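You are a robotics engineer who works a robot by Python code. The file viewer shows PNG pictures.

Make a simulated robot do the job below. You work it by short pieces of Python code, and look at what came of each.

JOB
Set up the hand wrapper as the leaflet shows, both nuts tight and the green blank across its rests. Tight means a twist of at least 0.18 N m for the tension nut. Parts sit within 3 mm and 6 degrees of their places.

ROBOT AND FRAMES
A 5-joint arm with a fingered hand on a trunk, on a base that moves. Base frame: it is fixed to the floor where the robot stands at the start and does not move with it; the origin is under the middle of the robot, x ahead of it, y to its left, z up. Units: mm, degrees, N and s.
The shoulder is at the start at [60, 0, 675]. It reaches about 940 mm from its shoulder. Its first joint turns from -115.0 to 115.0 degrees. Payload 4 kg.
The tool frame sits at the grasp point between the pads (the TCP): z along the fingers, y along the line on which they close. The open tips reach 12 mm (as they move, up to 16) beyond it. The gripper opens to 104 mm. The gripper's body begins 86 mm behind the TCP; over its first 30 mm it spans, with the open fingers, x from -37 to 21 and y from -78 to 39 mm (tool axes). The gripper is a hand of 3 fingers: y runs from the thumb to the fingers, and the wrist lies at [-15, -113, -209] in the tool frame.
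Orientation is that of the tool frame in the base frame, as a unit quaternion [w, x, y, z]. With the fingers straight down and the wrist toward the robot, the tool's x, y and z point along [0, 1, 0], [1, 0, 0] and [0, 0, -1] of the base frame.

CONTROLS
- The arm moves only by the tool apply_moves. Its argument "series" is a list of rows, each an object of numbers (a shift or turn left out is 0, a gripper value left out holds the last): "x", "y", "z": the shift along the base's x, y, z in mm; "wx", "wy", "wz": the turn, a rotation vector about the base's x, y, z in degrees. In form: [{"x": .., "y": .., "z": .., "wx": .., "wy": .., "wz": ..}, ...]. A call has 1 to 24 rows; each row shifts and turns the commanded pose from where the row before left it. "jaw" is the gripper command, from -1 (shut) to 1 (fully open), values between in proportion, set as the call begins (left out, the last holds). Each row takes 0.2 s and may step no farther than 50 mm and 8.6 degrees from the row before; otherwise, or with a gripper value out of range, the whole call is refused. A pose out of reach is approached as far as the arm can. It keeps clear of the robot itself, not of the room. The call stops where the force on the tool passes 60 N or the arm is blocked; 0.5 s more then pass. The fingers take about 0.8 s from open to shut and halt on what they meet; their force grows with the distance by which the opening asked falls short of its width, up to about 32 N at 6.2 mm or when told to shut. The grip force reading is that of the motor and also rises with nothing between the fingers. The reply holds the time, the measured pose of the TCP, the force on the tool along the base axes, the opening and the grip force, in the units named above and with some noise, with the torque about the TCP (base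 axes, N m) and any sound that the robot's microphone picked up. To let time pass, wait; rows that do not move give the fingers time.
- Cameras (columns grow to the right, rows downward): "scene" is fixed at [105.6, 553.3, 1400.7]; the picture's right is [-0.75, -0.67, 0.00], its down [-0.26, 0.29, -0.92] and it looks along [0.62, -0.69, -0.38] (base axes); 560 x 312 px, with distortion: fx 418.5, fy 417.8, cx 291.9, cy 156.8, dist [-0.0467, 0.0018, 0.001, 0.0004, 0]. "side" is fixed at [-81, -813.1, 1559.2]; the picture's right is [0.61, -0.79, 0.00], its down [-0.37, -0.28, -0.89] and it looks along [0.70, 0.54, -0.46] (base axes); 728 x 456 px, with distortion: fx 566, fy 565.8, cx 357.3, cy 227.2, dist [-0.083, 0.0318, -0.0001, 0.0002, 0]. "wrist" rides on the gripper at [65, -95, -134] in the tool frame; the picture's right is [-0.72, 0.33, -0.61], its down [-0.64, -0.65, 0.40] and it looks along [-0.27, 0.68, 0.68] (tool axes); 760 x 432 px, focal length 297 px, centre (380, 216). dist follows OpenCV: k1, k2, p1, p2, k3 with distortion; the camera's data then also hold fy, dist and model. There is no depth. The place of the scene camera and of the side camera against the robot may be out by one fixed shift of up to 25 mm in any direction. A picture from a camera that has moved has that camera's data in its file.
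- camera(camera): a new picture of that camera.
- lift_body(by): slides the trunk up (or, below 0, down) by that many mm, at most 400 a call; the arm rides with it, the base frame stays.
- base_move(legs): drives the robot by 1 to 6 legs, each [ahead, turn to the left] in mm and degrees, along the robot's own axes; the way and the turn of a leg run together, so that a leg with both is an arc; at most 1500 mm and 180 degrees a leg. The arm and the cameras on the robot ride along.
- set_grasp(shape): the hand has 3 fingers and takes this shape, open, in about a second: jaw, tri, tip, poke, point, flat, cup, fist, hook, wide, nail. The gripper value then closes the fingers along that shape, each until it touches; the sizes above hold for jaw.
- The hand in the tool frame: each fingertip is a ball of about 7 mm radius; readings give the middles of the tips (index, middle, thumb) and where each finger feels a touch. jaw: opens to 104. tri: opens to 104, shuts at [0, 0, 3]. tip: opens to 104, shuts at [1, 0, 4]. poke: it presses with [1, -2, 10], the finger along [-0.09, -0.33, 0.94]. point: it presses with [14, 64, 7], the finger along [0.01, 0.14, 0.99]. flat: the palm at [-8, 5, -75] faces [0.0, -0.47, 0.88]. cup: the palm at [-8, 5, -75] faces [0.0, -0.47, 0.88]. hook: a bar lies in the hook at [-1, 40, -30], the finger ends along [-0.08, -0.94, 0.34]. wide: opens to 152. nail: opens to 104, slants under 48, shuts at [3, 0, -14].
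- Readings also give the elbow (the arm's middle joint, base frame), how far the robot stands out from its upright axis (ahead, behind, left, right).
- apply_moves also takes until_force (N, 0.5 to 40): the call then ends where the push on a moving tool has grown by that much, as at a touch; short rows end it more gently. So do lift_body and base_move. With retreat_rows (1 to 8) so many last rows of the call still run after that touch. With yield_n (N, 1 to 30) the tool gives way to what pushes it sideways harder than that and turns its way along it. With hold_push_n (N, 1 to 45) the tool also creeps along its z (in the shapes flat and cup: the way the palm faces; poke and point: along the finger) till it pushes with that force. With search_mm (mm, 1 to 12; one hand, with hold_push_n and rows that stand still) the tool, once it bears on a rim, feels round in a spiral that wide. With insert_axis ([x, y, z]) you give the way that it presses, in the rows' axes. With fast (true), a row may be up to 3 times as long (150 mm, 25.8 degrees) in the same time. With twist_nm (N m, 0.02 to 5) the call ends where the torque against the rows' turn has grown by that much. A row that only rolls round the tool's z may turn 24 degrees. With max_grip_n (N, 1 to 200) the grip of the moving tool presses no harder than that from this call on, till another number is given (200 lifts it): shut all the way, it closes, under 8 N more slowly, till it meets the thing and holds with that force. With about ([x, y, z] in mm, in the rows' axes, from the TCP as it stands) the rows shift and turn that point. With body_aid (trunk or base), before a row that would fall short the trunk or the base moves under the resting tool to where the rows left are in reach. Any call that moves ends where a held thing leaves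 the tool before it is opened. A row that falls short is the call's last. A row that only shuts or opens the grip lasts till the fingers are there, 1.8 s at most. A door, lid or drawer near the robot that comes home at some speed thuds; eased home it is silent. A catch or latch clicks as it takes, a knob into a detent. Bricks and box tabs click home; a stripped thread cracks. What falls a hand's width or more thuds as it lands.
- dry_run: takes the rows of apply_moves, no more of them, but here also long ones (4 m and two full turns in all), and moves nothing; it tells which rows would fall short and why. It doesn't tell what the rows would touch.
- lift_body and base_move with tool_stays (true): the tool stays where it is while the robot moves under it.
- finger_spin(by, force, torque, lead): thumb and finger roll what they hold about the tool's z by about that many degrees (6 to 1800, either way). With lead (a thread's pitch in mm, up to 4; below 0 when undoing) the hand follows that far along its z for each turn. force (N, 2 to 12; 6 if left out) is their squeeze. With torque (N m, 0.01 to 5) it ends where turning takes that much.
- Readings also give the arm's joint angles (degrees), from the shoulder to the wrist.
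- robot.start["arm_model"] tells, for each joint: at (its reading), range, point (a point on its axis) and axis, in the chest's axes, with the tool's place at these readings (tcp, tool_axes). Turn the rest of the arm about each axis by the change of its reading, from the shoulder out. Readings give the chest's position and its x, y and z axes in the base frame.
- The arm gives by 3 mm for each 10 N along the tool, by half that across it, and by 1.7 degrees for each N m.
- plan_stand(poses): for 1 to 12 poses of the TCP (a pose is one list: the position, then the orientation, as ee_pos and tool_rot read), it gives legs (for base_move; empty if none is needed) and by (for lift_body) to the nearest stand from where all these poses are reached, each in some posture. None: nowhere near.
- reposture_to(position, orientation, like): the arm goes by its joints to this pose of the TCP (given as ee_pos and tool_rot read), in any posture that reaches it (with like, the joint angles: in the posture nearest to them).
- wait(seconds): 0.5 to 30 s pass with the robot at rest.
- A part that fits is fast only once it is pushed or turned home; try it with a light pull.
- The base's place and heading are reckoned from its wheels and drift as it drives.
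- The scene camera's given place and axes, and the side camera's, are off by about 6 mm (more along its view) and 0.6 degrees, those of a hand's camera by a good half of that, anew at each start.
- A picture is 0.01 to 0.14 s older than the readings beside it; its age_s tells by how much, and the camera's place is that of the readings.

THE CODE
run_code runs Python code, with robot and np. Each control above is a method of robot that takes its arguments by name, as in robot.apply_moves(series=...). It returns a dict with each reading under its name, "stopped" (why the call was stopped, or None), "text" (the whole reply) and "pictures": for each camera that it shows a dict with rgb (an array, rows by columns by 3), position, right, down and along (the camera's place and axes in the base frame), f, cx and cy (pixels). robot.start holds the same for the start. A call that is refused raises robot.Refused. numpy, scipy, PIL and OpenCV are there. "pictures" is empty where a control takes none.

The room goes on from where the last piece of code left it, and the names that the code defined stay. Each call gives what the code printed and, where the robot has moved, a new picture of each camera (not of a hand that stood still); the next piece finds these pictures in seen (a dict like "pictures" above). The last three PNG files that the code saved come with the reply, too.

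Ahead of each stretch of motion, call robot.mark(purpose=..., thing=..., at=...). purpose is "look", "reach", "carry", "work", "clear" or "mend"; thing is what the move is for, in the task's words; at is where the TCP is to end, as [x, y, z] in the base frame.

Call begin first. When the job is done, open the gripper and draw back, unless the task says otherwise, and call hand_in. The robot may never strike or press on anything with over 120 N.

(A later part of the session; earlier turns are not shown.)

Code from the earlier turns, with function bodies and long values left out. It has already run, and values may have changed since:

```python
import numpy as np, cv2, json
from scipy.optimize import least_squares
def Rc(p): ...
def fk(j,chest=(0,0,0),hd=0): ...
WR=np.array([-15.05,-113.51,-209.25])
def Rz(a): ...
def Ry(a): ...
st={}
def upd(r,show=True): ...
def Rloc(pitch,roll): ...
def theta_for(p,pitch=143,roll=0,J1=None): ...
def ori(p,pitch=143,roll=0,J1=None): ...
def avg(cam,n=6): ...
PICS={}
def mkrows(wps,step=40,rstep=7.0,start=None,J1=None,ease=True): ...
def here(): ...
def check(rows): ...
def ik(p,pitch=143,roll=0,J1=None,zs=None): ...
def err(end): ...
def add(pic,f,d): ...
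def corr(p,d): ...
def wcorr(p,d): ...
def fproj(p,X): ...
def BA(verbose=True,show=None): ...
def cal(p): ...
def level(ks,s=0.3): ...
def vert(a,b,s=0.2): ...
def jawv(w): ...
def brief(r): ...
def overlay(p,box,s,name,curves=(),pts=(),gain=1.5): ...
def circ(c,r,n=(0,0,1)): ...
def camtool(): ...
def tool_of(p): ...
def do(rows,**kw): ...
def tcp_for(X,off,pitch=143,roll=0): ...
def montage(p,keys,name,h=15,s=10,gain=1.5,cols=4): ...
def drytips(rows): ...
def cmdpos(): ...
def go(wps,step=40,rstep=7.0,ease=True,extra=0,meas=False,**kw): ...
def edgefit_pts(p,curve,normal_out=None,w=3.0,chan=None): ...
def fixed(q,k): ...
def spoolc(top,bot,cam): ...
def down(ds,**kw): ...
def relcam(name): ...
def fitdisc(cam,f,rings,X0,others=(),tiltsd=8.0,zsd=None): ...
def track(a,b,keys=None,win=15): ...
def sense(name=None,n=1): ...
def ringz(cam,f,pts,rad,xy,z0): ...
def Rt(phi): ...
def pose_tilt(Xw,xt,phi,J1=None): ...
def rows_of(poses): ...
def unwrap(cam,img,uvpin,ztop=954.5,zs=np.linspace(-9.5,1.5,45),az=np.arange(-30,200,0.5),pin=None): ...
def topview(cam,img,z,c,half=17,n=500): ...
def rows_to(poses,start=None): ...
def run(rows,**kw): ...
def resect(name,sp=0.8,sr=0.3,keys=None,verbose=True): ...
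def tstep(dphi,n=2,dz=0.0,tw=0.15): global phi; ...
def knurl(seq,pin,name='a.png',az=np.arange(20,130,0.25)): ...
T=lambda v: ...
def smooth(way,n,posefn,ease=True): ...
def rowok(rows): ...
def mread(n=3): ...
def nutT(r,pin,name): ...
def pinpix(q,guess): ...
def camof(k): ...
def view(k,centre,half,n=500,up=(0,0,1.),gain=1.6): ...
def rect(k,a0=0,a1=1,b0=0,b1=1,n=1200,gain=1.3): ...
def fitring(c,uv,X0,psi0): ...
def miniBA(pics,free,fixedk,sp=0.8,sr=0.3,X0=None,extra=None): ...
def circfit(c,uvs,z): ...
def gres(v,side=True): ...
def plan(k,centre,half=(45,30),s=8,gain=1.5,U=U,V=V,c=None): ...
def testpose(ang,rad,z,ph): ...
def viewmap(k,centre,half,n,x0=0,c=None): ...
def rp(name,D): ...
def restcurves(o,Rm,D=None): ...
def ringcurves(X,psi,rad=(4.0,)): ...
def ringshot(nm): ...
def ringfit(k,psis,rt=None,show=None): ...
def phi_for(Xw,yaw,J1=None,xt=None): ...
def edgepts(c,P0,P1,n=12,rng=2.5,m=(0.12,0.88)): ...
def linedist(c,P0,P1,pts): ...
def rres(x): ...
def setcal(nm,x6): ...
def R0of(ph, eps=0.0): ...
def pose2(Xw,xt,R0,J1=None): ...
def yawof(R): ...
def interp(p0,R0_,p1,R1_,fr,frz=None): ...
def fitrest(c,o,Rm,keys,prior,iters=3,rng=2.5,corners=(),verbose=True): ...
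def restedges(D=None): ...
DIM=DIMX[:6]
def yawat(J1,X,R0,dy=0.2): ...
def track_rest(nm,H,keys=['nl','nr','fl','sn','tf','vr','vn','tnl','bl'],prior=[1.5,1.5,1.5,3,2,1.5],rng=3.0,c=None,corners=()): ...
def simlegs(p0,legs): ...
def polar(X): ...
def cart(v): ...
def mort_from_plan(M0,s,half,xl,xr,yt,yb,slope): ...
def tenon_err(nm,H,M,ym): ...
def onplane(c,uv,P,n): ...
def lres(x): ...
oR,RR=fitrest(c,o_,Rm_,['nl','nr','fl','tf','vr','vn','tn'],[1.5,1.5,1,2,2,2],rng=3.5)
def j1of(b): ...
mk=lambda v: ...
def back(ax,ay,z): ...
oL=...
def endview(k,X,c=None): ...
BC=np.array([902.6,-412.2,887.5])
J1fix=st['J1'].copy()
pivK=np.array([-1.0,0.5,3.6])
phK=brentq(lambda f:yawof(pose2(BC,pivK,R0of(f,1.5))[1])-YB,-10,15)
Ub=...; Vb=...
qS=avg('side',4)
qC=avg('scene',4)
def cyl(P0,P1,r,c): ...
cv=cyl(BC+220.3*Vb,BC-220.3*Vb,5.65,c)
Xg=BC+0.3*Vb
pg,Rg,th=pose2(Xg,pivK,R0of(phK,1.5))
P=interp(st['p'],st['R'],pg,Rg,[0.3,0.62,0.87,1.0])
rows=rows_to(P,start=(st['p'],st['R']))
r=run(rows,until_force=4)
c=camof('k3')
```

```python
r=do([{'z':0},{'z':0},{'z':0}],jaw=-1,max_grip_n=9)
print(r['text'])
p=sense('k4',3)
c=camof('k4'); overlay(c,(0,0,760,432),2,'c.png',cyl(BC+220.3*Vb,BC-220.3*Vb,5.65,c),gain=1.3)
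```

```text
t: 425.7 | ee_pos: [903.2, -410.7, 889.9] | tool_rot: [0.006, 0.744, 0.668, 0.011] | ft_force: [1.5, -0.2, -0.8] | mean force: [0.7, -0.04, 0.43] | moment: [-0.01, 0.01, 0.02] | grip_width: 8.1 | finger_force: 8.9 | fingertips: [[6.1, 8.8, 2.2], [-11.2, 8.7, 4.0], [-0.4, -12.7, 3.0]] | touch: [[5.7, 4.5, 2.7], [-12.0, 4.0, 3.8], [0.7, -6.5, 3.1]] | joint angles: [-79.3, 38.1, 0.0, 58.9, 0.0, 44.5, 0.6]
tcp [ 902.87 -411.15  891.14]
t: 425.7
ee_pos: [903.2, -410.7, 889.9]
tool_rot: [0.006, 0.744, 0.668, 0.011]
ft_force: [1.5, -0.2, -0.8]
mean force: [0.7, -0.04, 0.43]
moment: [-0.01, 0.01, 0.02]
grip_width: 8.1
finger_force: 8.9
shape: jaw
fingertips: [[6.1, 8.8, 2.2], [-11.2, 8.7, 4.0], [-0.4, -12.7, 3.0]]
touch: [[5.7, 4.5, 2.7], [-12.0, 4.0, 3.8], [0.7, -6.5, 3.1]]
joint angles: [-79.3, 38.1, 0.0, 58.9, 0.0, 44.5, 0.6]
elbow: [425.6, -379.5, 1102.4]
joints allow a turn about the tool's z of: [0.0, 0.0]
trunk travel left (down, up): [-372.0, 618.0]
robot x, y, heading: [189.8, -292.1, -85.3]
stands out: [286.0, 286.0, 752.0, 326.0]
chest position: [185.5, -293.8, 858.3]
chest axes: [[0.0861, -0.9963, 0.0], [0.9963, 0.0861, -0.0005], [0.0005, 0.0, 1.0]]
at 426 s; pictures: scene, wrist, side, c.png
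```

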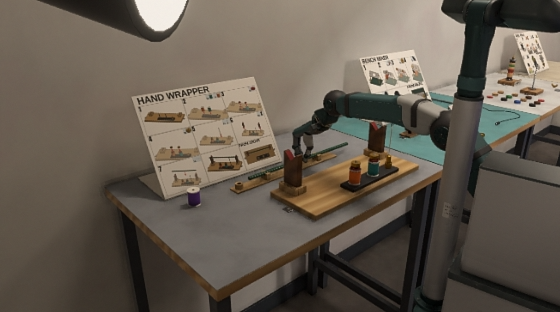

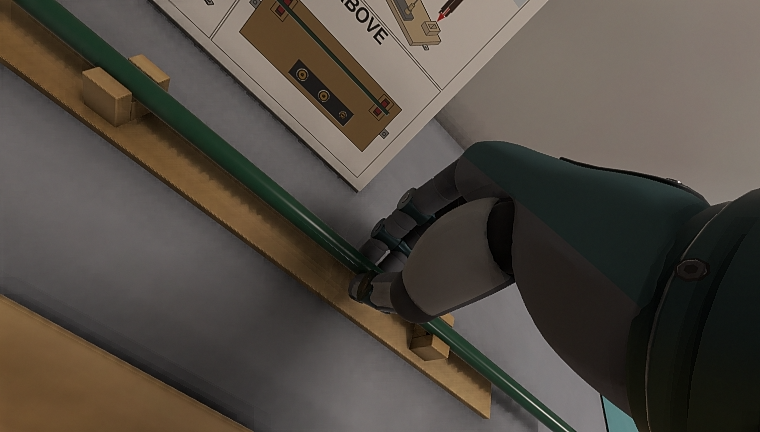

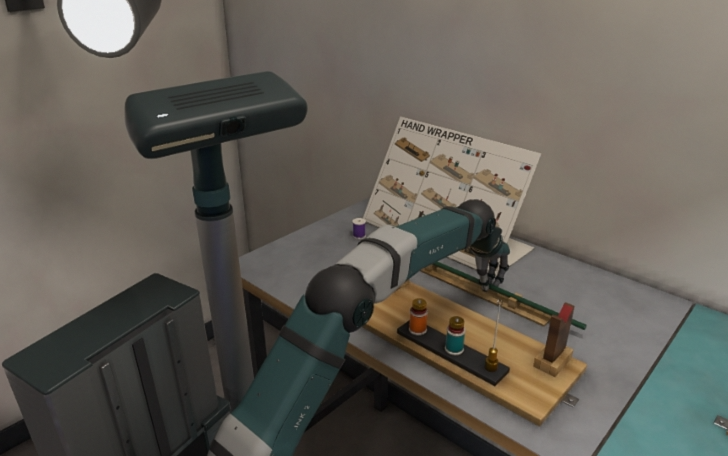

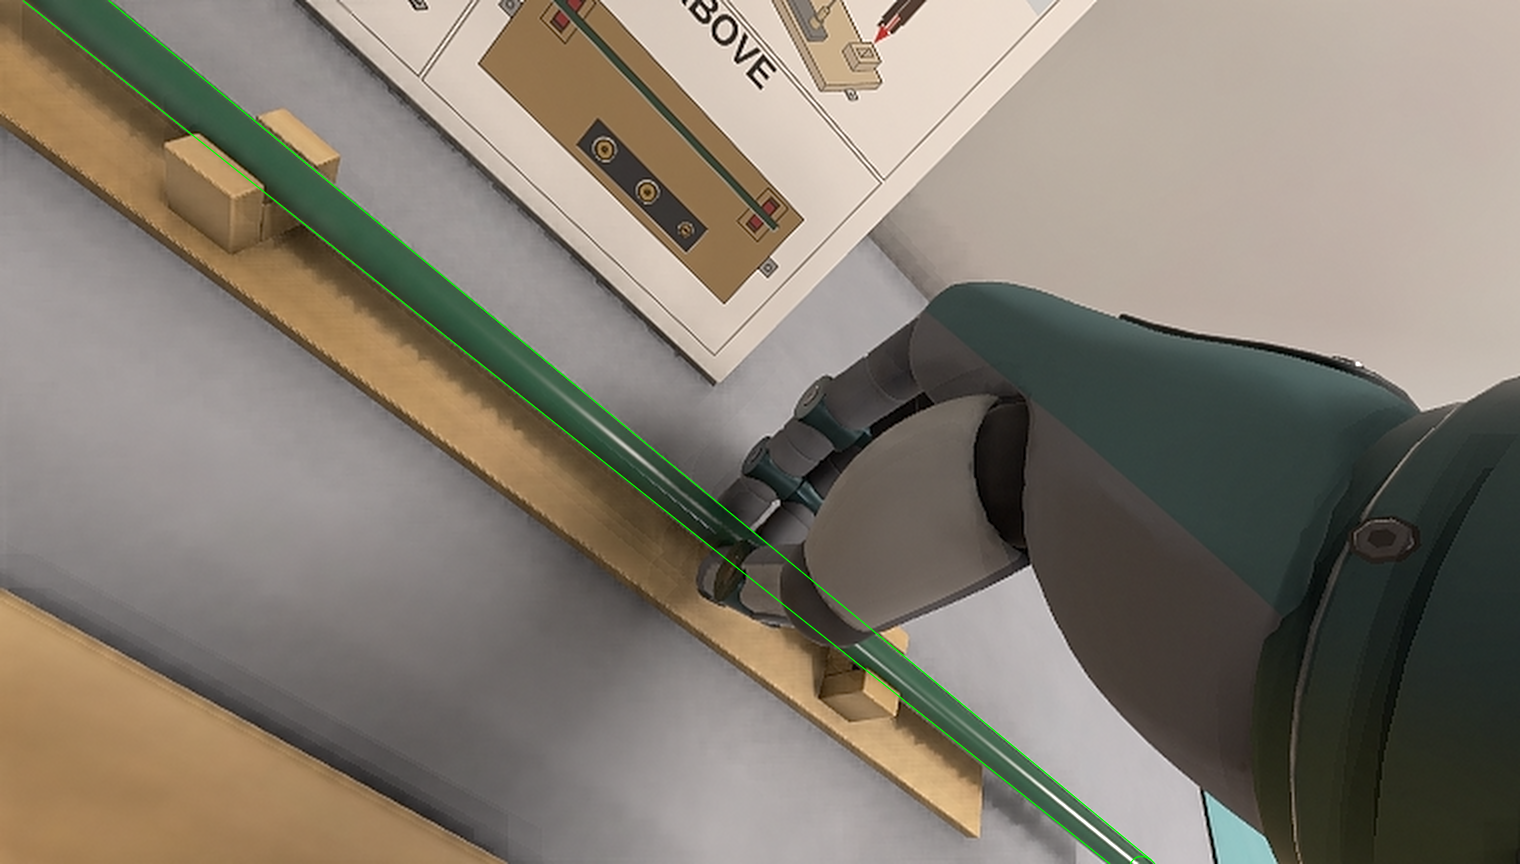

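```python
robot.mark(purpose='carry',thing='green blank',at=[773.,-421.,983.])
rows=[{'z':3},{'z':6},{'z':9},{'z':10},{'z':7}]
r=run(rows)
p=sense('k5',3)
c=camof('k5'); d=st['p']-PICS['k4']['tcp']; print(d)
overlay(c,(0,0,760,432),2,'c.png',cyl(BC+d+220.3*Vb,BC+d-220.3*Vb,5.65,c),gain=1.3)
```

```text
t: 427.0 | ee_pos: [903.3, -410.7, 927.1] | tool_rot: [0.007, 0.745, 0.667, 0.011] | ft_force: [0.6, 0.1, 1.2] | moment: [-0.01, 0.01, 0.03] | grip_width: 8.3 | finger_force: 9.2 | fingertips: [[5.2, 9.2, 2.7], [-11.2, 8.7, 4.0], [0.8, -13.3, 3.2]] | touch: [[5.5, 3.4, 2.2], [-10.7, 4.3, 3.7], [-0.1, -7.8, 3.2]] | joint angles: [-79.3, 38.3, 0.0, 52.8, 0.0, 50.3, 0.6]
tcp [ 903.21 -411.54  925.99]
[ 0.34 -0.38 34.86]
at 427 s; pictures: scene, wrist, side, c.png
```

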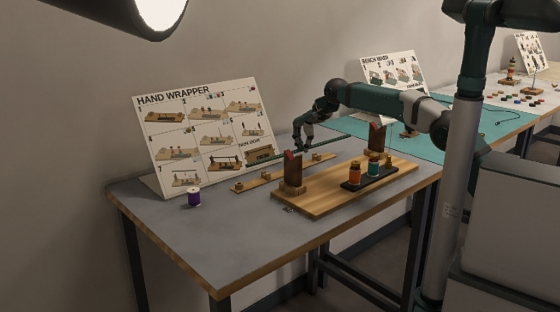

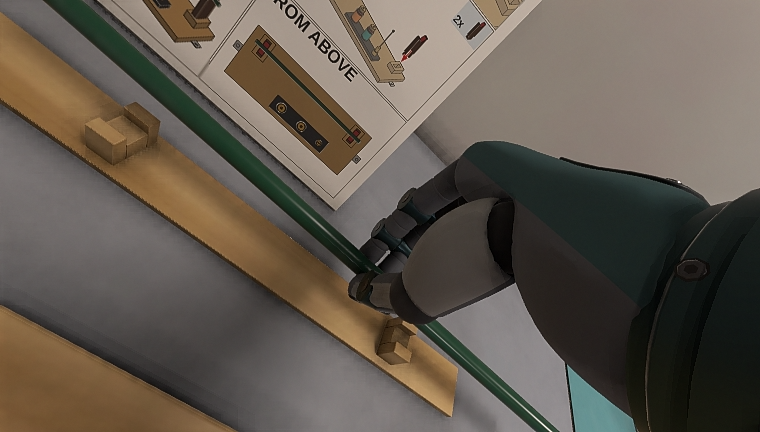

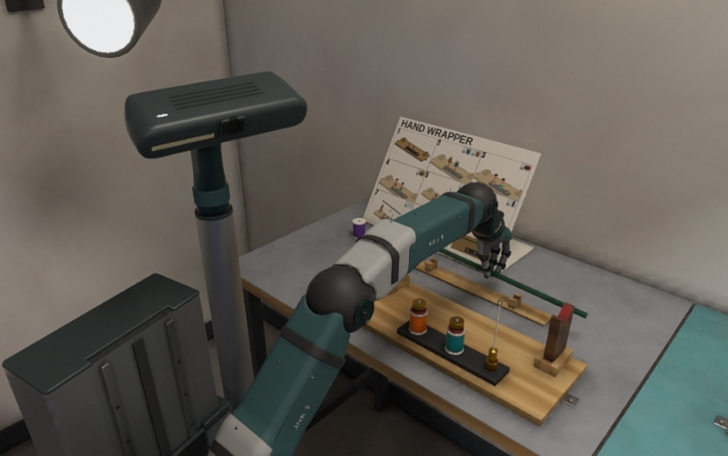

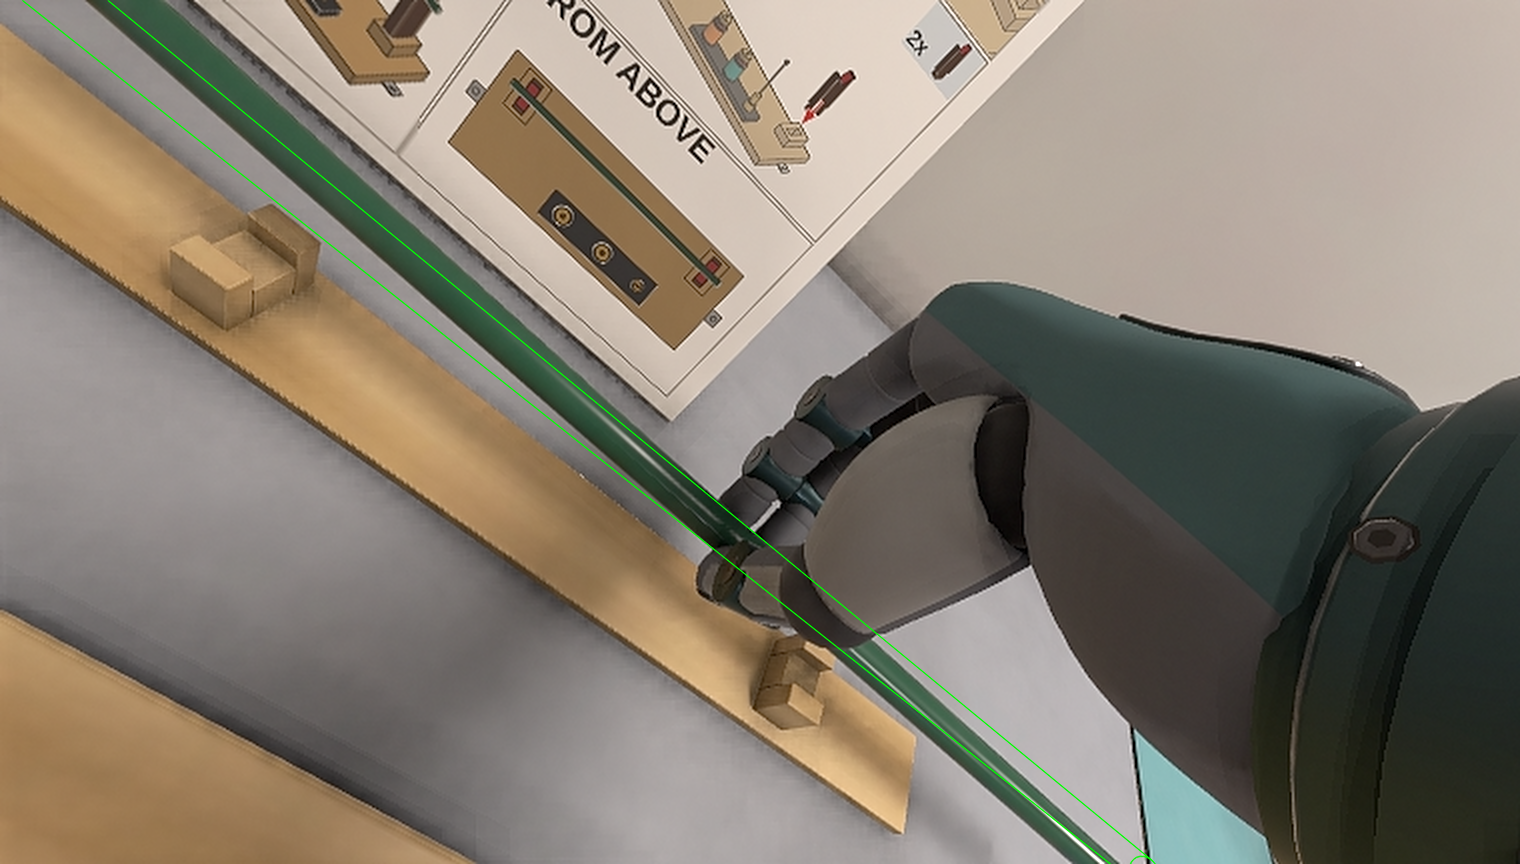

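```python
qS0,qC0=qS,qC
qS=avg('side',6); qC=avg('scene',6)
def silh(P0,P1,r,c):
    a=(P1-P0)/np.linalg.norm(P1-P0); o=np.array(c['position'])
    w=(o-P0)-a*((o-P0)@a); d=np.linalg.norm(w); e1=w/d; e2=np.cross(a,e1); al=np.arccos(r/d)
    return [r*(np.cos(al)*e1+s_*np.sin(al)*e2) for s_ in(1,-1)]
def axis(x):
    y,s_=np.radians(x[3]),np.radians(x[4]); return np.array([-np.sin(y)*np.cos(s_),np.cos(y)*np.cos(s_),np.sin(s_)])
def blankcv(x,c,L=219.8): a=axis(x); return cyl(x[:3]+L*a,x[:3]-L*a,5.65,c)
# world-frame blank in the cradle
def show2(x,qS,qC,tag=''):
    cS,cC=fixed(qS,'S'),fixed(qC,'C')
    overlay(cS,(410,235,610,345),7,'s.png',blankcv(x,cS) if x is not None else (),gain=1.6)
    overlay(cC,(230,120,370,190),10,'c.png',blankcv(x,cC) if x is not None else (),gain=1.6)
x0=np.r_[BC+[3.5,3,0],-5.7,0]
show2(x0,qS0,qC0)
```

```text
at 427 s; pictures: s.png, c.png
```

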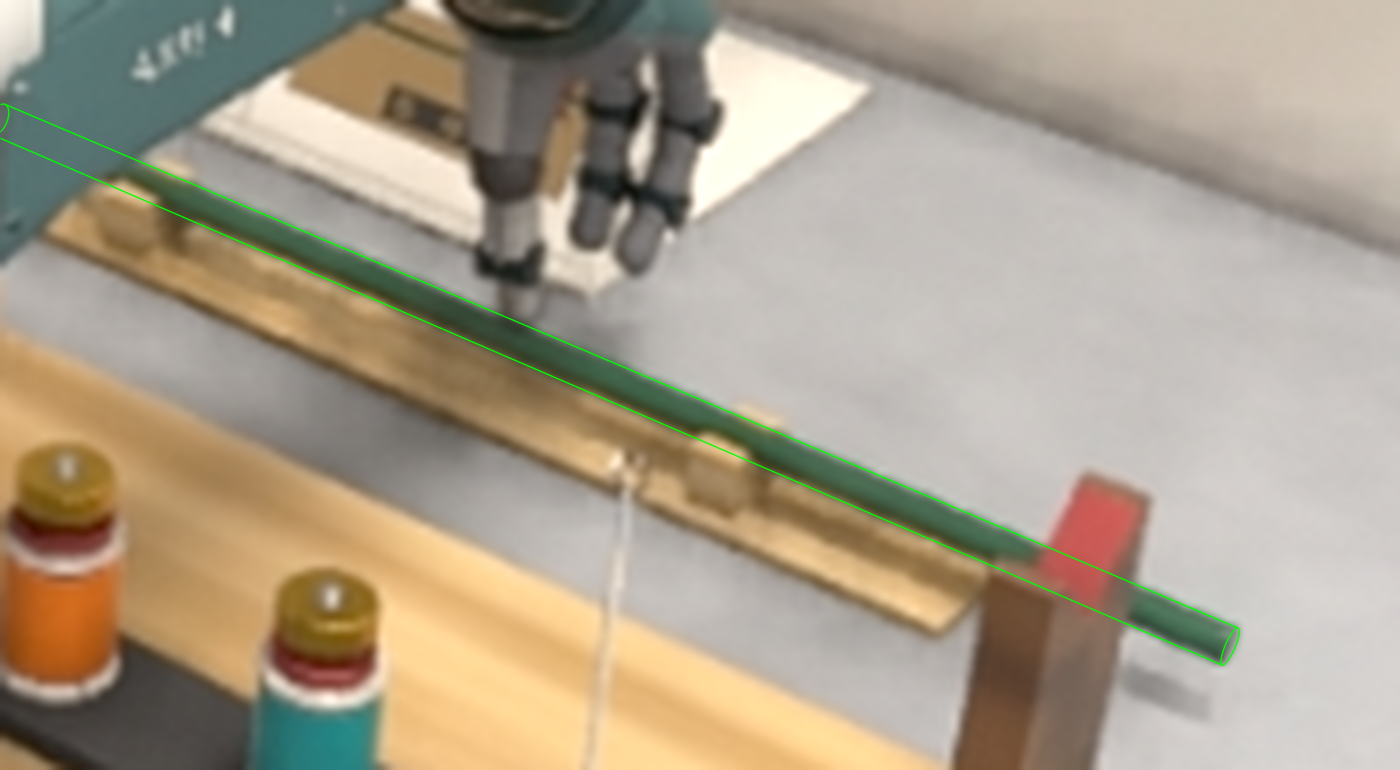

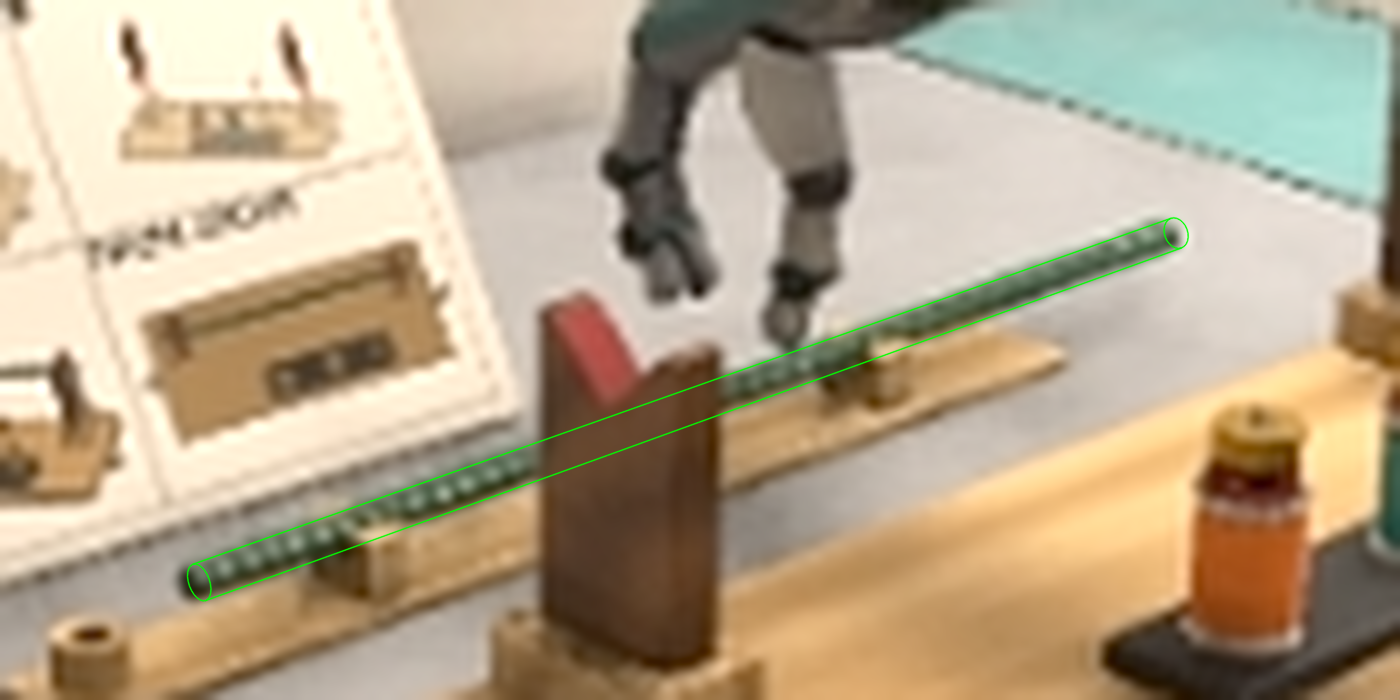

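```python
OFF=np.array([3.5,3,0,0.6,0.])
def blankobs(c,x,segs,rng):
    a=axis(x); out=[]
    for (s0,s1) in segs:
        P0,P1=x[:3]+s0*a,x[:3]+s1*a
        for i,n in enumerate(silh(P0,P1,5.65,c)):
            pts=edgepts(c,P0+n,P1+n,n=max(4,int(abs(s1-s0)/8)),rng=rng,m=(0,1))
            if len(pts): out.append((s0,s1,i,pts))
    return out
def blankres(c,x,obs):
    a=axis(x); out=[]
    for s0,s1,i,pts in obs:
        P0,P1=x[:3]+s0*a,x[:3]+s1*a; n=silh(P0,P1,5.65,c)[i]
        fs=np.linspace(-0.1,1.1,13); cu=fproj(c,np.array([P0+(P1-P0)*f+n for f in fs]))
        d=cu[-1]-cu[0]; d/=np.linalg.norm(d); nn=np.array([-d[1],d[0]])
        out.append(pts@nn-np.interp(pts@d,cu@d,cu@nn))
    return out
def fitblank(x,cams,prior,iters=3,rng=3):
    x0=x.copy()
    for it in range(iters):
        O=[blankobs(c,x+off,segs,(rng if it==0 else 1.5)*k) for c,segs,off,k in cams]
        f=lambda y:np.concatenate([np.concatenate(blankres(c,y+off,o))/0.5 for (c,segs,off,k),o in zip(cams,O)]+[(y-x0)/np.array(prior)])
        s_=least_squares(f,x,loss='soft_l1'); x=s_.x
    print('x',x,'sd',np.sqrt(np.diag(np.linalg.inv(s_.jac.T@s_.jac))))
    for (c,segs,off,k),o in zip(cams,O): print([(oo[0],oo[2],round(float(np.median(q)),2)) for oo,q in zip(o,blankres(c,x+off,o))])
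    return x
Z5=np.zeros(5)
xb=fitblank(np.r_[BC,-6.3,0],[(camof('k3'),[(20,120),(-100,-200)],Z5,1),(fixed(qS0,'S'),[(130,50),(-90,-150),(-200,-215)],OFF,0.6),(fixed(qC0,'C'),[(210,170),(120,100),(-90,-210)],OFF,0.5)],[1.5,0.3,1.5,1,1])
x5=np.r_[BC+d,-8.8,0]
x5=fitblank(x5,[(camof('k5'),[(20,120),(120,190),(-100,-190)],Z5,1.5)],[1,0.3,1,3,0.1])
show2(x5+OFF,qS,qC)
```

```text
x [ 902.36 -412.2   887.73   -6.69   -0.27] sd [0.27 0.3  0.33 0.11 0.14]
[(20, 0, -0.02), (20, 1, 0.06), (-100, 0, -0.07), (-100, 1, -0.05)]
[(130, 0, -0.08), (130, 1, 0.19), (-90, 0, -0.06), (-90, 1, 0.11), (-200, 0, -0.09), (-200, 1, 0.03)]
[(210, 0, 0.04), (210, 1, -0.2), (120, 0, 0.09), (120, 1, -0.25), (-90, 0, -0.05), (-90, 1, 0.01)]
x [ 900.65 -412.57  924.79   -9.44    0.02] sd [0.67 0.3  0.87 0.08 0.1 ]
[(20, 0, 0.1), (20, 1, -0.1), (120, 0, 0.06), (120, 1, -0.15), (-100, 0, 0.03), (-100, 1, -0.07)]
at 427 s; pictures: s.png, c.png
```

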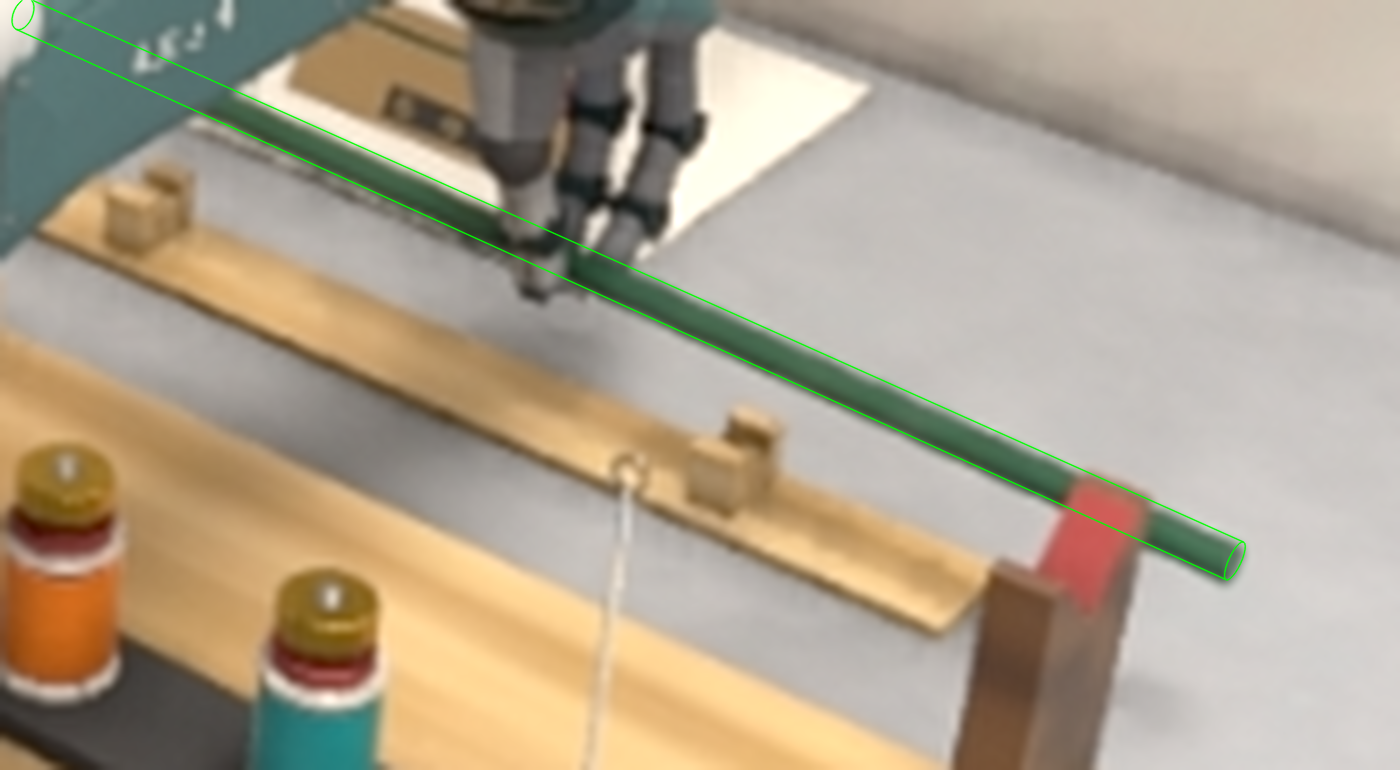

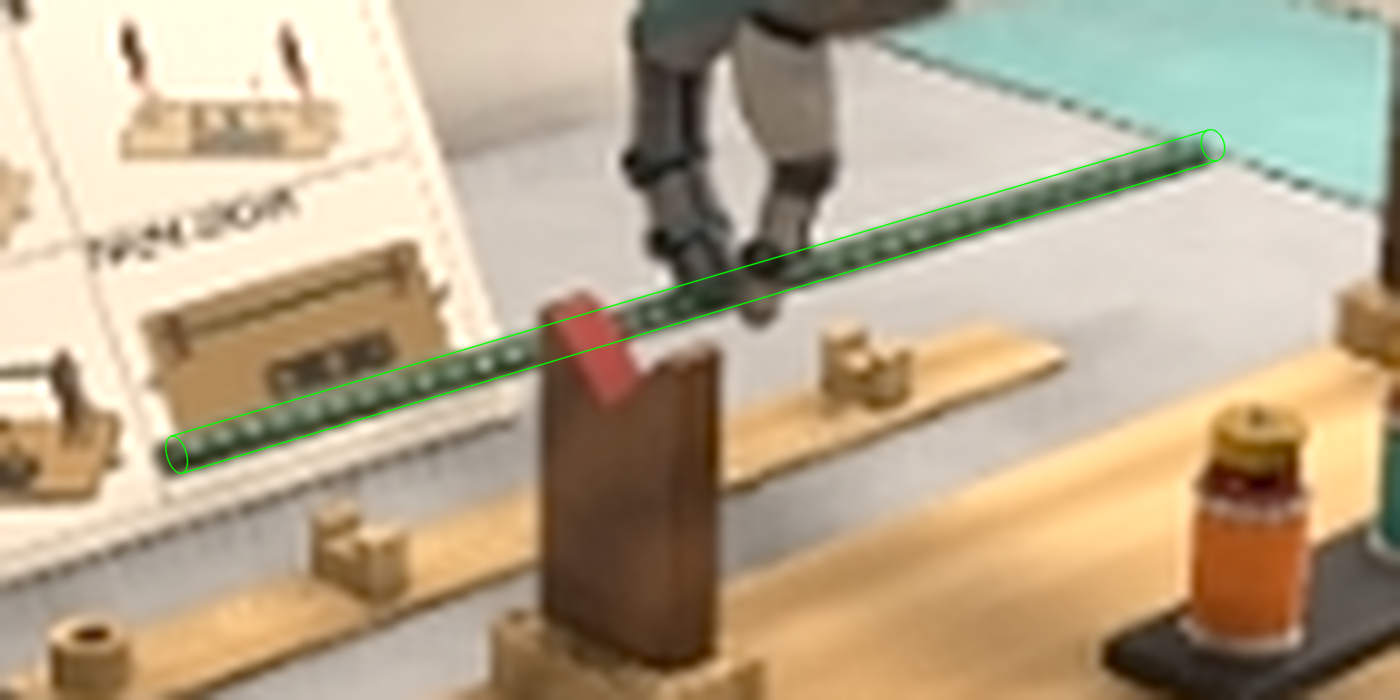

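```python
x5=fitblank(x5,[(camof('k5'),[(20,120),(120,190),(-100,-190)],Z5,1),(fixed(qS,'S'),[(110,30),(-35,-165),(-205,-215)],OFF,0.6),(fixed(qC,'C'),[(210,90),(-40,-210)],OFF,0.5)],[1.5,0.3,1.5,1,1])
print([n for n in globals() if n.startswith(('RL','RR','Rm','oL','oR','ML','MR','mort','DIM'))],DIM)
print(restedges())
RmW=Rz(-5.8)
oLw=oL+[3.5,3,0]; oRw=oR+[0,0,0]
cS,cC=fixed(qS,'S'),fixed(qC,'C')
overlay(cS,(530,290,600,385),9,'s.png',restcurves(oRw,RmW),gain=1.8)
overlay(cC,(270,140,320,200),14,'c.png',restcurves(oLw,RmW),gain=1.8)
overlay(cC,(355,112,405,165),14,'c2.png',restcurves(oRw,RmW),gain=1.8)
```

```text
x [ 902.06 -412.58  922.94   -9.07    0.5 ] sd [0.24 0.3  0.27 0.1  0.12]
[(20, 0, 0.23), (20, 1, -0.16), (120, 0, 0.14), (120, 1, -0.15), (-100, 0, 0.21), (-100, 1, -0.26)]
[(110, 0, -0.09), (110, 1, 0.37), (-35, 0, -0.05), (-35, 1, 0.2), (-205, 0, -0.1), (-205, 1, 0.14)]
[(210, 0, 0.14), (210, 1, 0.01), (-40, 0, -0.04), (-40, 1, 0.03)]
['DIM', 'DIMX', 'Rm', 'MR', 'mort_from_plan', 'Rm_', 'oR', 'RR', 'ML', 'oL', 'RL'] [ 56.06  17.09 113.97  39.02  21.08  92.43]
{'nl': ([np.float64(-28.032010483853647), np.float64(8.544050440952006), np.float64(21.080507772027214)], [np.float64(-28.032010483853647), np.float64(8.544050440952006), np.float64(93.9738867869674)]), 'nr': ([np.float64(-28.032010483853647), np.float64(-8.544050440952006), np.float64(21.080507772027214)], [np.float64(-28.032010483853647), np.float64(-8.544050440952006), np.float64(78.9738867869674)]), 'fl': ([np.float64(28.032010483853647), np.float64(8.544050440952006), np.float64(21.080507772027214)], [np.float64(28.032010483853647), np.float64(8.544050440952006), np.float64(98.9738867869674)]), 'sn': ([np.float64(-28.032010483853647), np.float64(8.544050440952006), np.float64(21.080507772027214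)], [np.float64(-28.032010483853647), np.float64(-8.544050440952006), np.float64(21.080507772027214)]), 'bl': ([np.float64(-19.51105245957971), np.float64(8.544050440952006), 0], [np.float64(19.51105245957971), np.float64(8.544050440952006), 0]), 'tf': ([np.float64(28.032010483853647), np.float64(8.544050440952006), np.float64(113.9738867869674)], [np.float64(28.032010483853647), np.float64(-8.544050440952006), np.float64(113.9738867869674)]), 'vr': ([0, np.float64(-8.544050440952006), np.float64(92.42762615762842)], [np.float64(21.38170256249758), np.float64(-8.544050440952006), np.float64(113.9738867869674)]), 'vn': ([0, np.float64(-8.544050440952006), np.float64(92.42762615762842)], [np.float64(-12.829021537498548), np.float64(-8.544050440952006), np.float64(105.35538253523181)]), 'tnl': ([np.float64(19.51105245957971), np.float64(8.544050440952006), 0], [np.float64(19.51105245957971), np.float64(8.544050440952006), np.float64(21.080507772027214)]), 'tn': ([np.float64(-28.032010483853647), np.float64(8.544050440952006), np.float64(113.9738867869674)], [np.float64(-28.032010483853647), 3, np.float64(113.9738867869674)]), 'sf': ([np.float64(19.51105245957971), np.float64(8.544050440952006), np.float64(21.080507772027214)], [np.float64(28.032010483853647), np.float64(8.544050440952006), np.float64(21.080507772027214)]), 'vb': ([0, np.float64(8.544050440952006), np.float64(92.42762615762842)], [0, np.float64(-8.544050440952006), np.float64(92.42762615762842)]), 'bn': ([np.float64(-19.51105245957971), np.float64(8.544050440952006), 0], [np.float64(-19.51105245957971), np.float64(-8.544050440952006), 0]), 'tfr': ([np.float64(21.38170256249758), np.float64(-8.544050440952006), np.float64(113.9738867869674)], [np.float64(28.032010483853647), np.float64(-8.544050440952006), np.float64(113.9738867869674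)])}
at 427 s; pictures: s.png, c.png, c2.png
```

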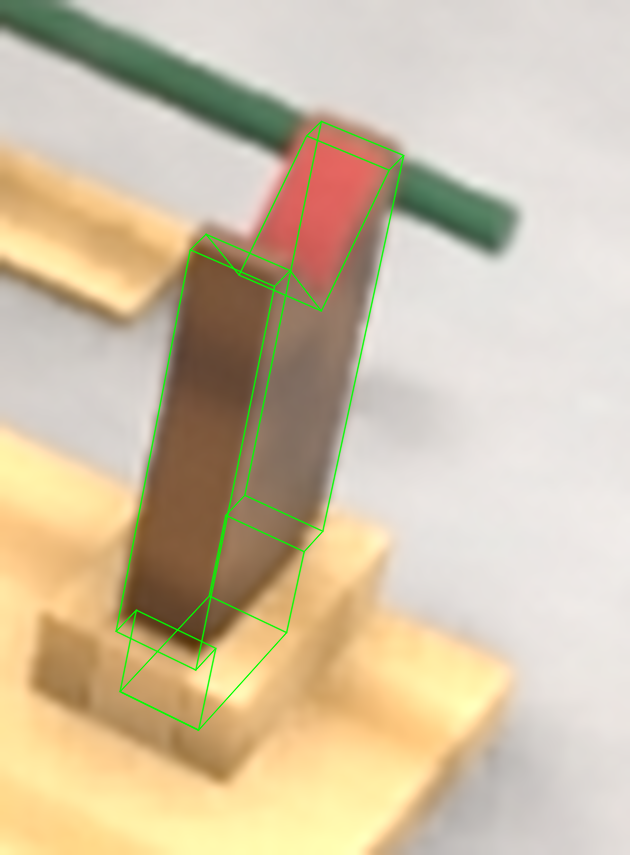

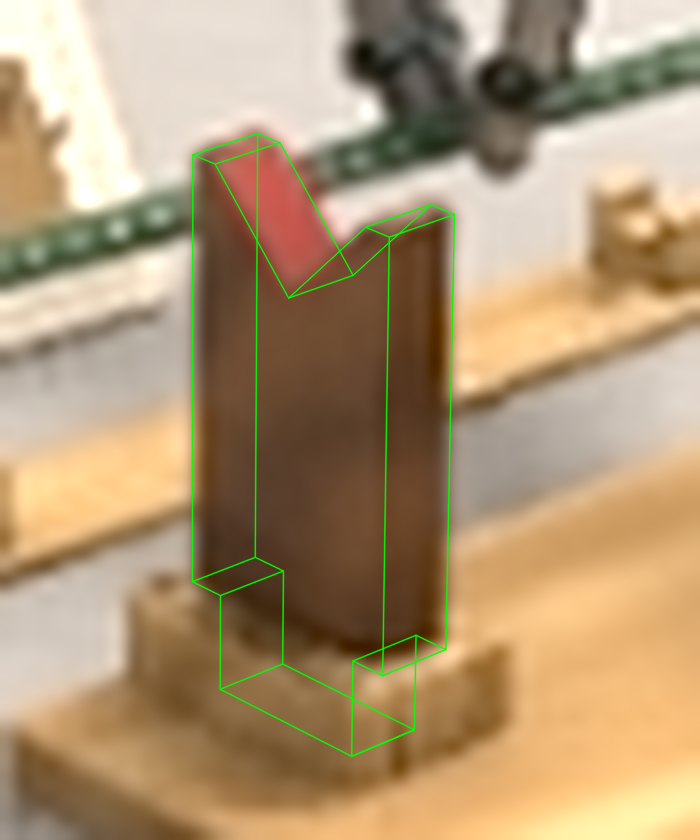

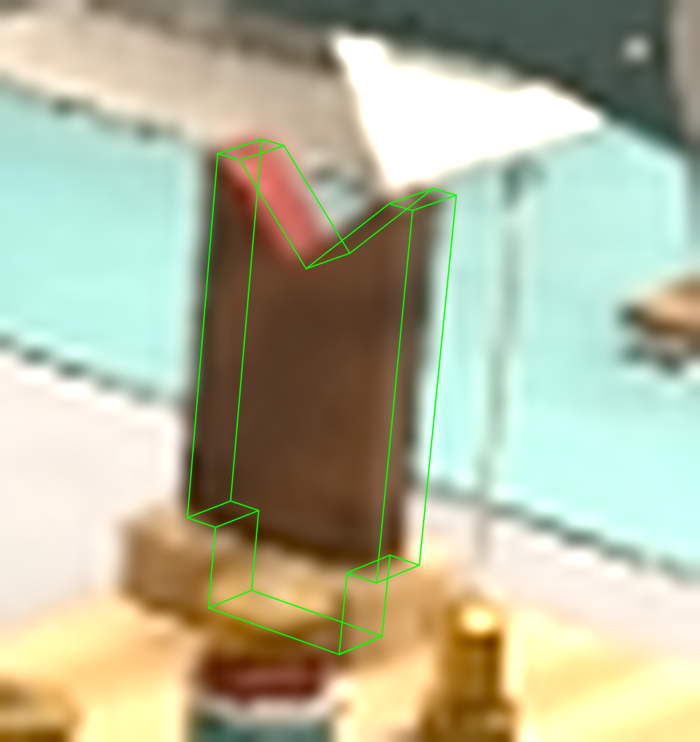

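```python
p5=PICS['k5']; Rn=p5['toolR']; pn=p5['tcp']
cB=Rn.T@(x5[:3]-pn); aB=Rn.T@axis(x5); print('blank centre in tool',cB,'axis',aB)
MID=np.array([772.9,-422.3,979.0]); YR=-6.3
hd=np.radians(-85.3); fw=np.array([np.cos(hd),np.sin(hd)])
def ys(R): a=R@aB; return np.degrees(np.arctan2(-a[0],a[1])),np.degrees(np.arcsin(a[2]))
def f(v):
    p_,R_,th=pose2(MID,cB,R0of(v[1],1.5),J1fix+fw*v[0]); y,s_=ys(R_); return [y-YR,s_]
s_=least_squares(f,[50,0]); print(s_.x,s_.fun); adv,phB=s_.x
print('now',ys(Rn),yawof(Rn))
J1n=J1fix+fw*adv
for X in ([906,-464,923],[895,-461,960],[860,-450,1005],[810,-434,1018],[773,-422,1005],MID):
    p_,R_,th=pose2(X,cB,R0of(phB,1.5),J1n); w=p_+R_@WR; print(X,'reach',np.hypot(np.linalg.norm(w[:2]-J1n),w[2]-859).round(0),np.round(ys(R_),1))
```

```text
blank centre in tool [-1.18 -1.11  3.02] axis [ 1.    0.05 -0.  ]
[43.88 -0.21] [ 0. -0.]
now (np.float64(-9.071967433804621), np.float64(0.49906101815704906)) -6.296084712823907
[906, -464, 923] reach 656.0 [-8.9 -0. ]
[895, -461, 960] reach 663.0 [-8.8 -0. ]
[860, -450, 1005] reach 655.0 [-8.2 -0. ]
[810, -434, 1018] reach 620.0 [-7.2 -0. ]
[773, -422, 1005] reach 582.0 [-6.3 -0. ]
[ 772.9 -422.3  979. ] reach 567.0 [-6.3 -0. ]
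at 427 s; pictures: none, as the robot has not moved
```

```python
robot.mark(purpose='carry',thing='green blank',at=[773.,-421.,983.])
r=robot.base_move(legs=[[44,0]]); upd(r,False); brief(r)
p=sense('k6',3); print(st['p'],st['J1'],st['hd'],yawof(st['R']))
print([l for l in r['text'].split('\n') if l.startswith(('robot x','chest'))])
qS=avg('side',5); qC=avg('scene',5)
x6=np.r_[st['p']+st['R']@cB,ys(st['R'])]; print('pred',x6)
x6=fitblank(x6,[(camof('k6'),[(20,120),(120,190),(-100,-190)],Z5,1),(fixed(qS,'S'),[(110,30),(-35,-120)],OFF,0.6),(fixed(qC,'C'),[(210,140),(-40,-210)],OFF,0.5)],[1.5,0.3,1.5,1,1])
show2(x6+OFF,qS,qC)
```

```text
t: 428.1 | ee_pos: [907.3, -456.4, 925.5] | tool_rot: [0.007, 0.746, 0.666, 0.011] | ft_force: [-0.4, -0.6, 0.0] | moment: [-0.02, -0.01, -0.01] | grip_width: 8.4 | finger_force: 9.3 | fingertips: [[5.8, 8.4, 3.2], [-11.2, 8.7, 4.0], [0.8, -13.3, 3.2]] | touch: [[5.8, 4.2, 2.1], [-12.0, 4.5, 4.5], [0.0, -7.9, 3.4]] | joint angles: [-79.3, 38.3, 0.0, 52.9, 0.0, 50.3, 0.6]
[ 906.59 -456.92  925.55] [ 195.32 -398.98] -85.10074443444964 -6.471376966545196
['robot x, y, heading: [190.9, -335.3, -85.2]', 'chest position: [190.2, -339.2, 859.1]', 'chest axes: [[0.0854, -0.9963, -0.0003], [0.9963, 0.0854, -0.0003], [0.0003, -0.0003, 1.0]]']
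pred [ 905.43 -457.96  922.49   -9.25    0.51]
x [ 904.29 -457.96  924.03   -9.49    0.25] sd [0.25 0.3  0.3  0.11 0.14]
[(20, 0, 0.15), (20, 1, -0.17), (120, 0, 0.24), (120, 1, -0.19), (-100, 0, 0.07), (-100, 1, -0.07)]
[(110, 0, 0.0), (110, 1, 0.39), (-35, 0, -0.14), (-35, 1, 0.13)]
[(210, 0, 0.06), (210, 1, -0.06), (-40, 0, -0.06), (-40, 1, 0.05)]
at 428 s; pictures: scene, wrist, side, s.png, c.png
```

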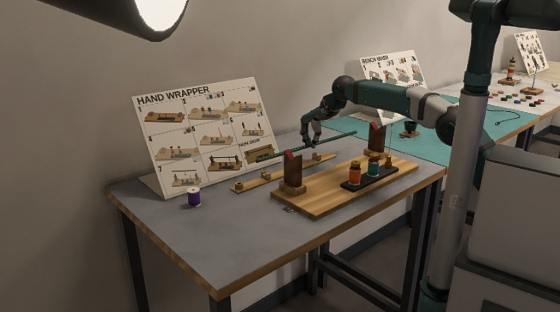

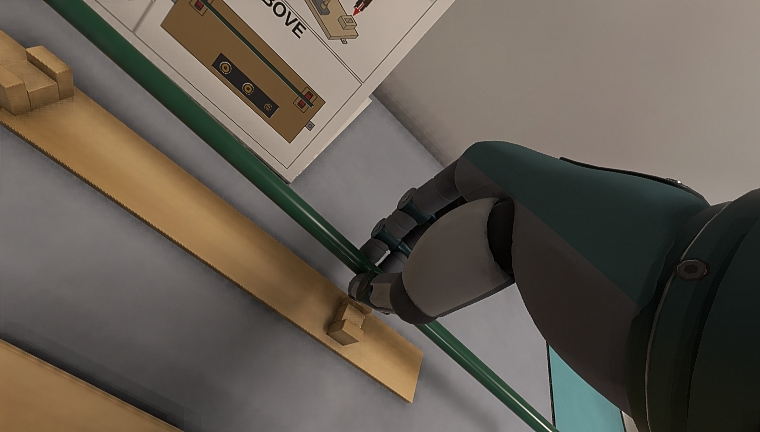

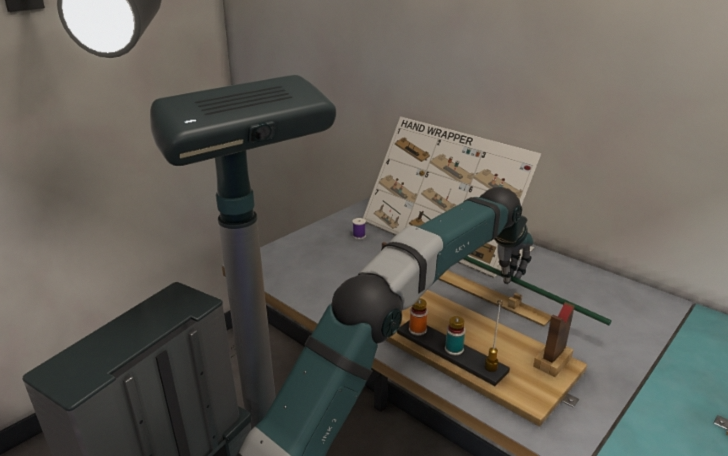

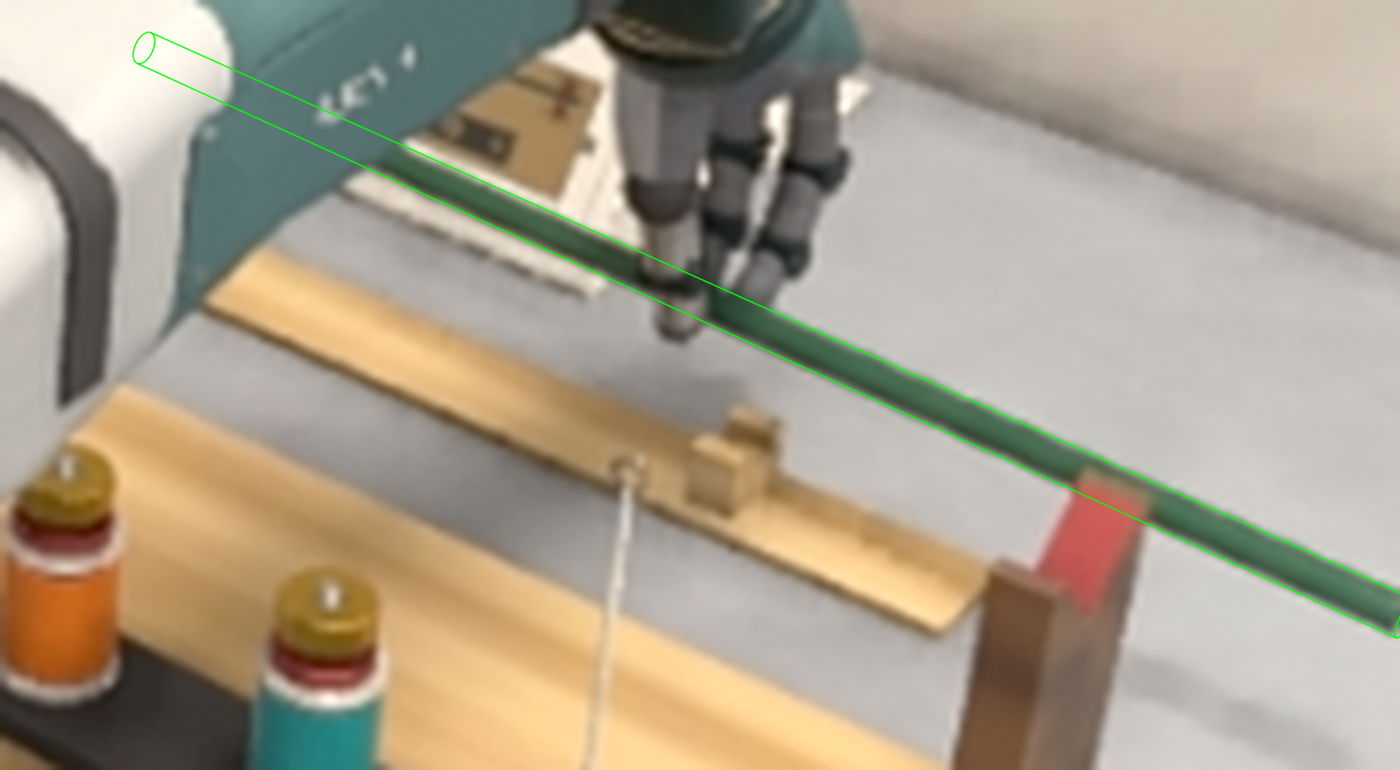

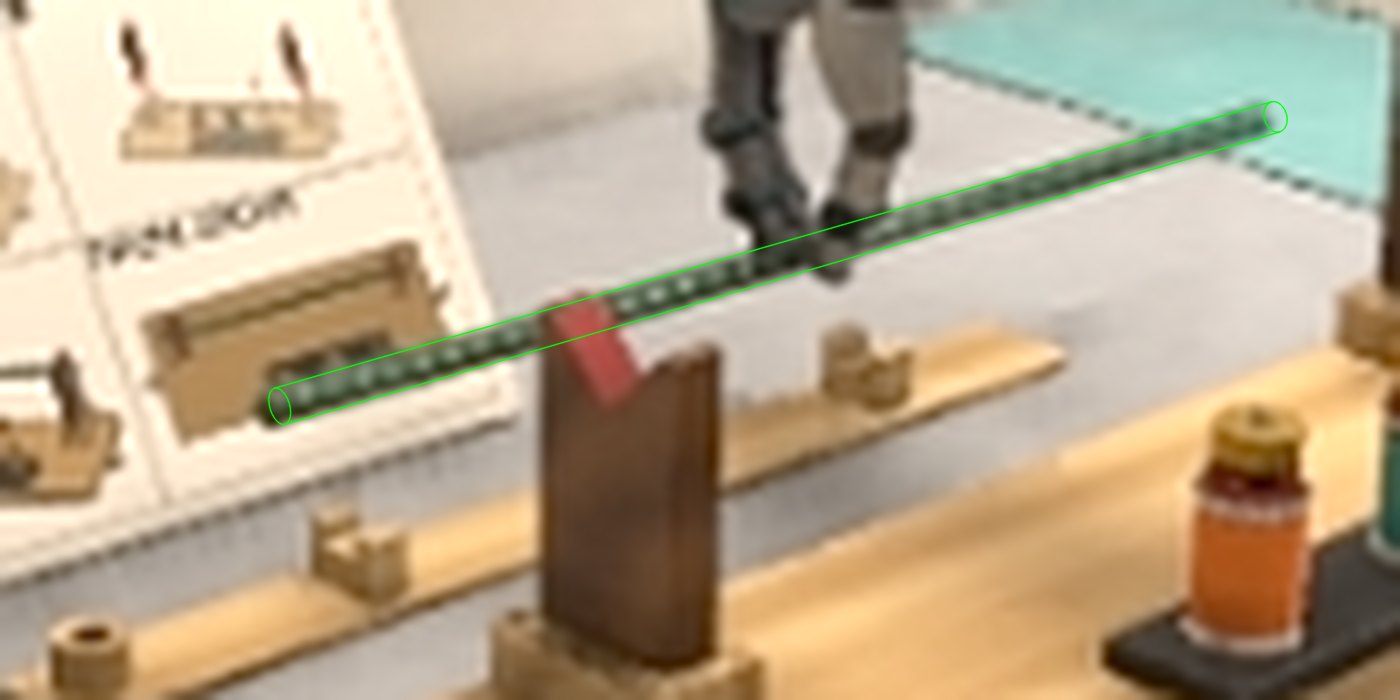

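```python
J1fix=np.array([195.1,-398.8])
p6=PICS['k6']; c6=p6['toolR'].T@(x6[:3]-p6['tcp']); a6=p6['toolR'].T@axis(x6); print(c6,a6,cB,aB)
cB=np.array([-1.2,-1.5,2.6]); aB=(aB+a6)/np.linalg.norm(aB+a6)
print(least_squares(f:=lambda v:[ys(pose2(MID,cB,R0of(v[0],1.5))[1])[1]],[0.]).x)
phB=-0.15
X0=st['p']+st['R']@cB
way=[np.r_[X0,phK],[897,-456,965,0.2],[868,-448,1006,0],[824,-436.5,1019,phB],[786,-426,1015,phB],[773.2,-422.3,1002,phB]]
P=smooth(way,14,lambda w:pose2(w[:3],cB,R0of(w[3],1.5)))
rows=rows_to(P,start=(st['p'],st['R'])); rowok(rows)
# clearance of the blank to the rests' horns on the way
worst=1e9
for p_,R_,th in P:
    Xc=p_+R_@cB; a=R_@aB
    for o in (np.array([791.7,-232.8,878]),np.array([754,-612,878])):
        for s_ in (28,21.5,-21.5,-28):
            Q=o+Ub*s_+[0,0,114]; w=Q-Xc; t=np.clip(w@a,-220,220); worst=min(worst,np.linalg.norm(w-t*a)-5.65)
print('clear',worst,'end',ys(P[-1][1]))
if worst>12:
    r=run(rows)
    p=sense('k7',4); qS=avg('side',6); qC=avg('scene',6)
    x7=np.r_[st['p']+st['R']@cB,ys(st['R'])]; print('pred',x7)
    c=camof('k7'); overlay(c,(0,0,760,432),2,'w.png',blankcv(x7,c)+restcurves(oL,Rz(-6.4))+restcurves(np.array([754,-612,878.]),Rz(-6.4)),gain=1.3)
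```

```text
[-1.3  -2.21  1.46] [1.   0.05 0.  ] [-1.18 -1.11  3.02] [ 1.    0.05 -0.  ]
[-0.07]
n 14 max step 18.2 mm 0.3 deg
clear 15.48820803654908 end (np.float64(-6.4014643970413685), np.float64(-0.07588206487433116))
t: 431.4 | ee_pos: [775.3, -418.7, 1003.9] | tool_rot: [0.011, 0.728, 0.685, 0.009] | ft_force: [0.0, -0.1, -0.3] | moment: [-0.02, 0.0, 0.0] | grip_width: 7.7 | finger_force: 9.2 | fingertips: [[6.0, 9.0, 4.3], [-9.6, 9.0, 4.2], [-1.0, -12.6, 2.9]] | touch: [[4.8, 4.0, 2.6], [-10.2, 3.8, 4.3], [0.2, -7.9, 3.2]] | joint angles: [-81.5, 11.7, 0.0, 80.0, 0.0, 49.7, -0.1]
tcp [ 774.29 -418.99 1004.87]
pred [ 772.8  -420.11 1002.23   -6.38   -0.05]
at 431 s; pictures: scene, wrist, side, w.png
```

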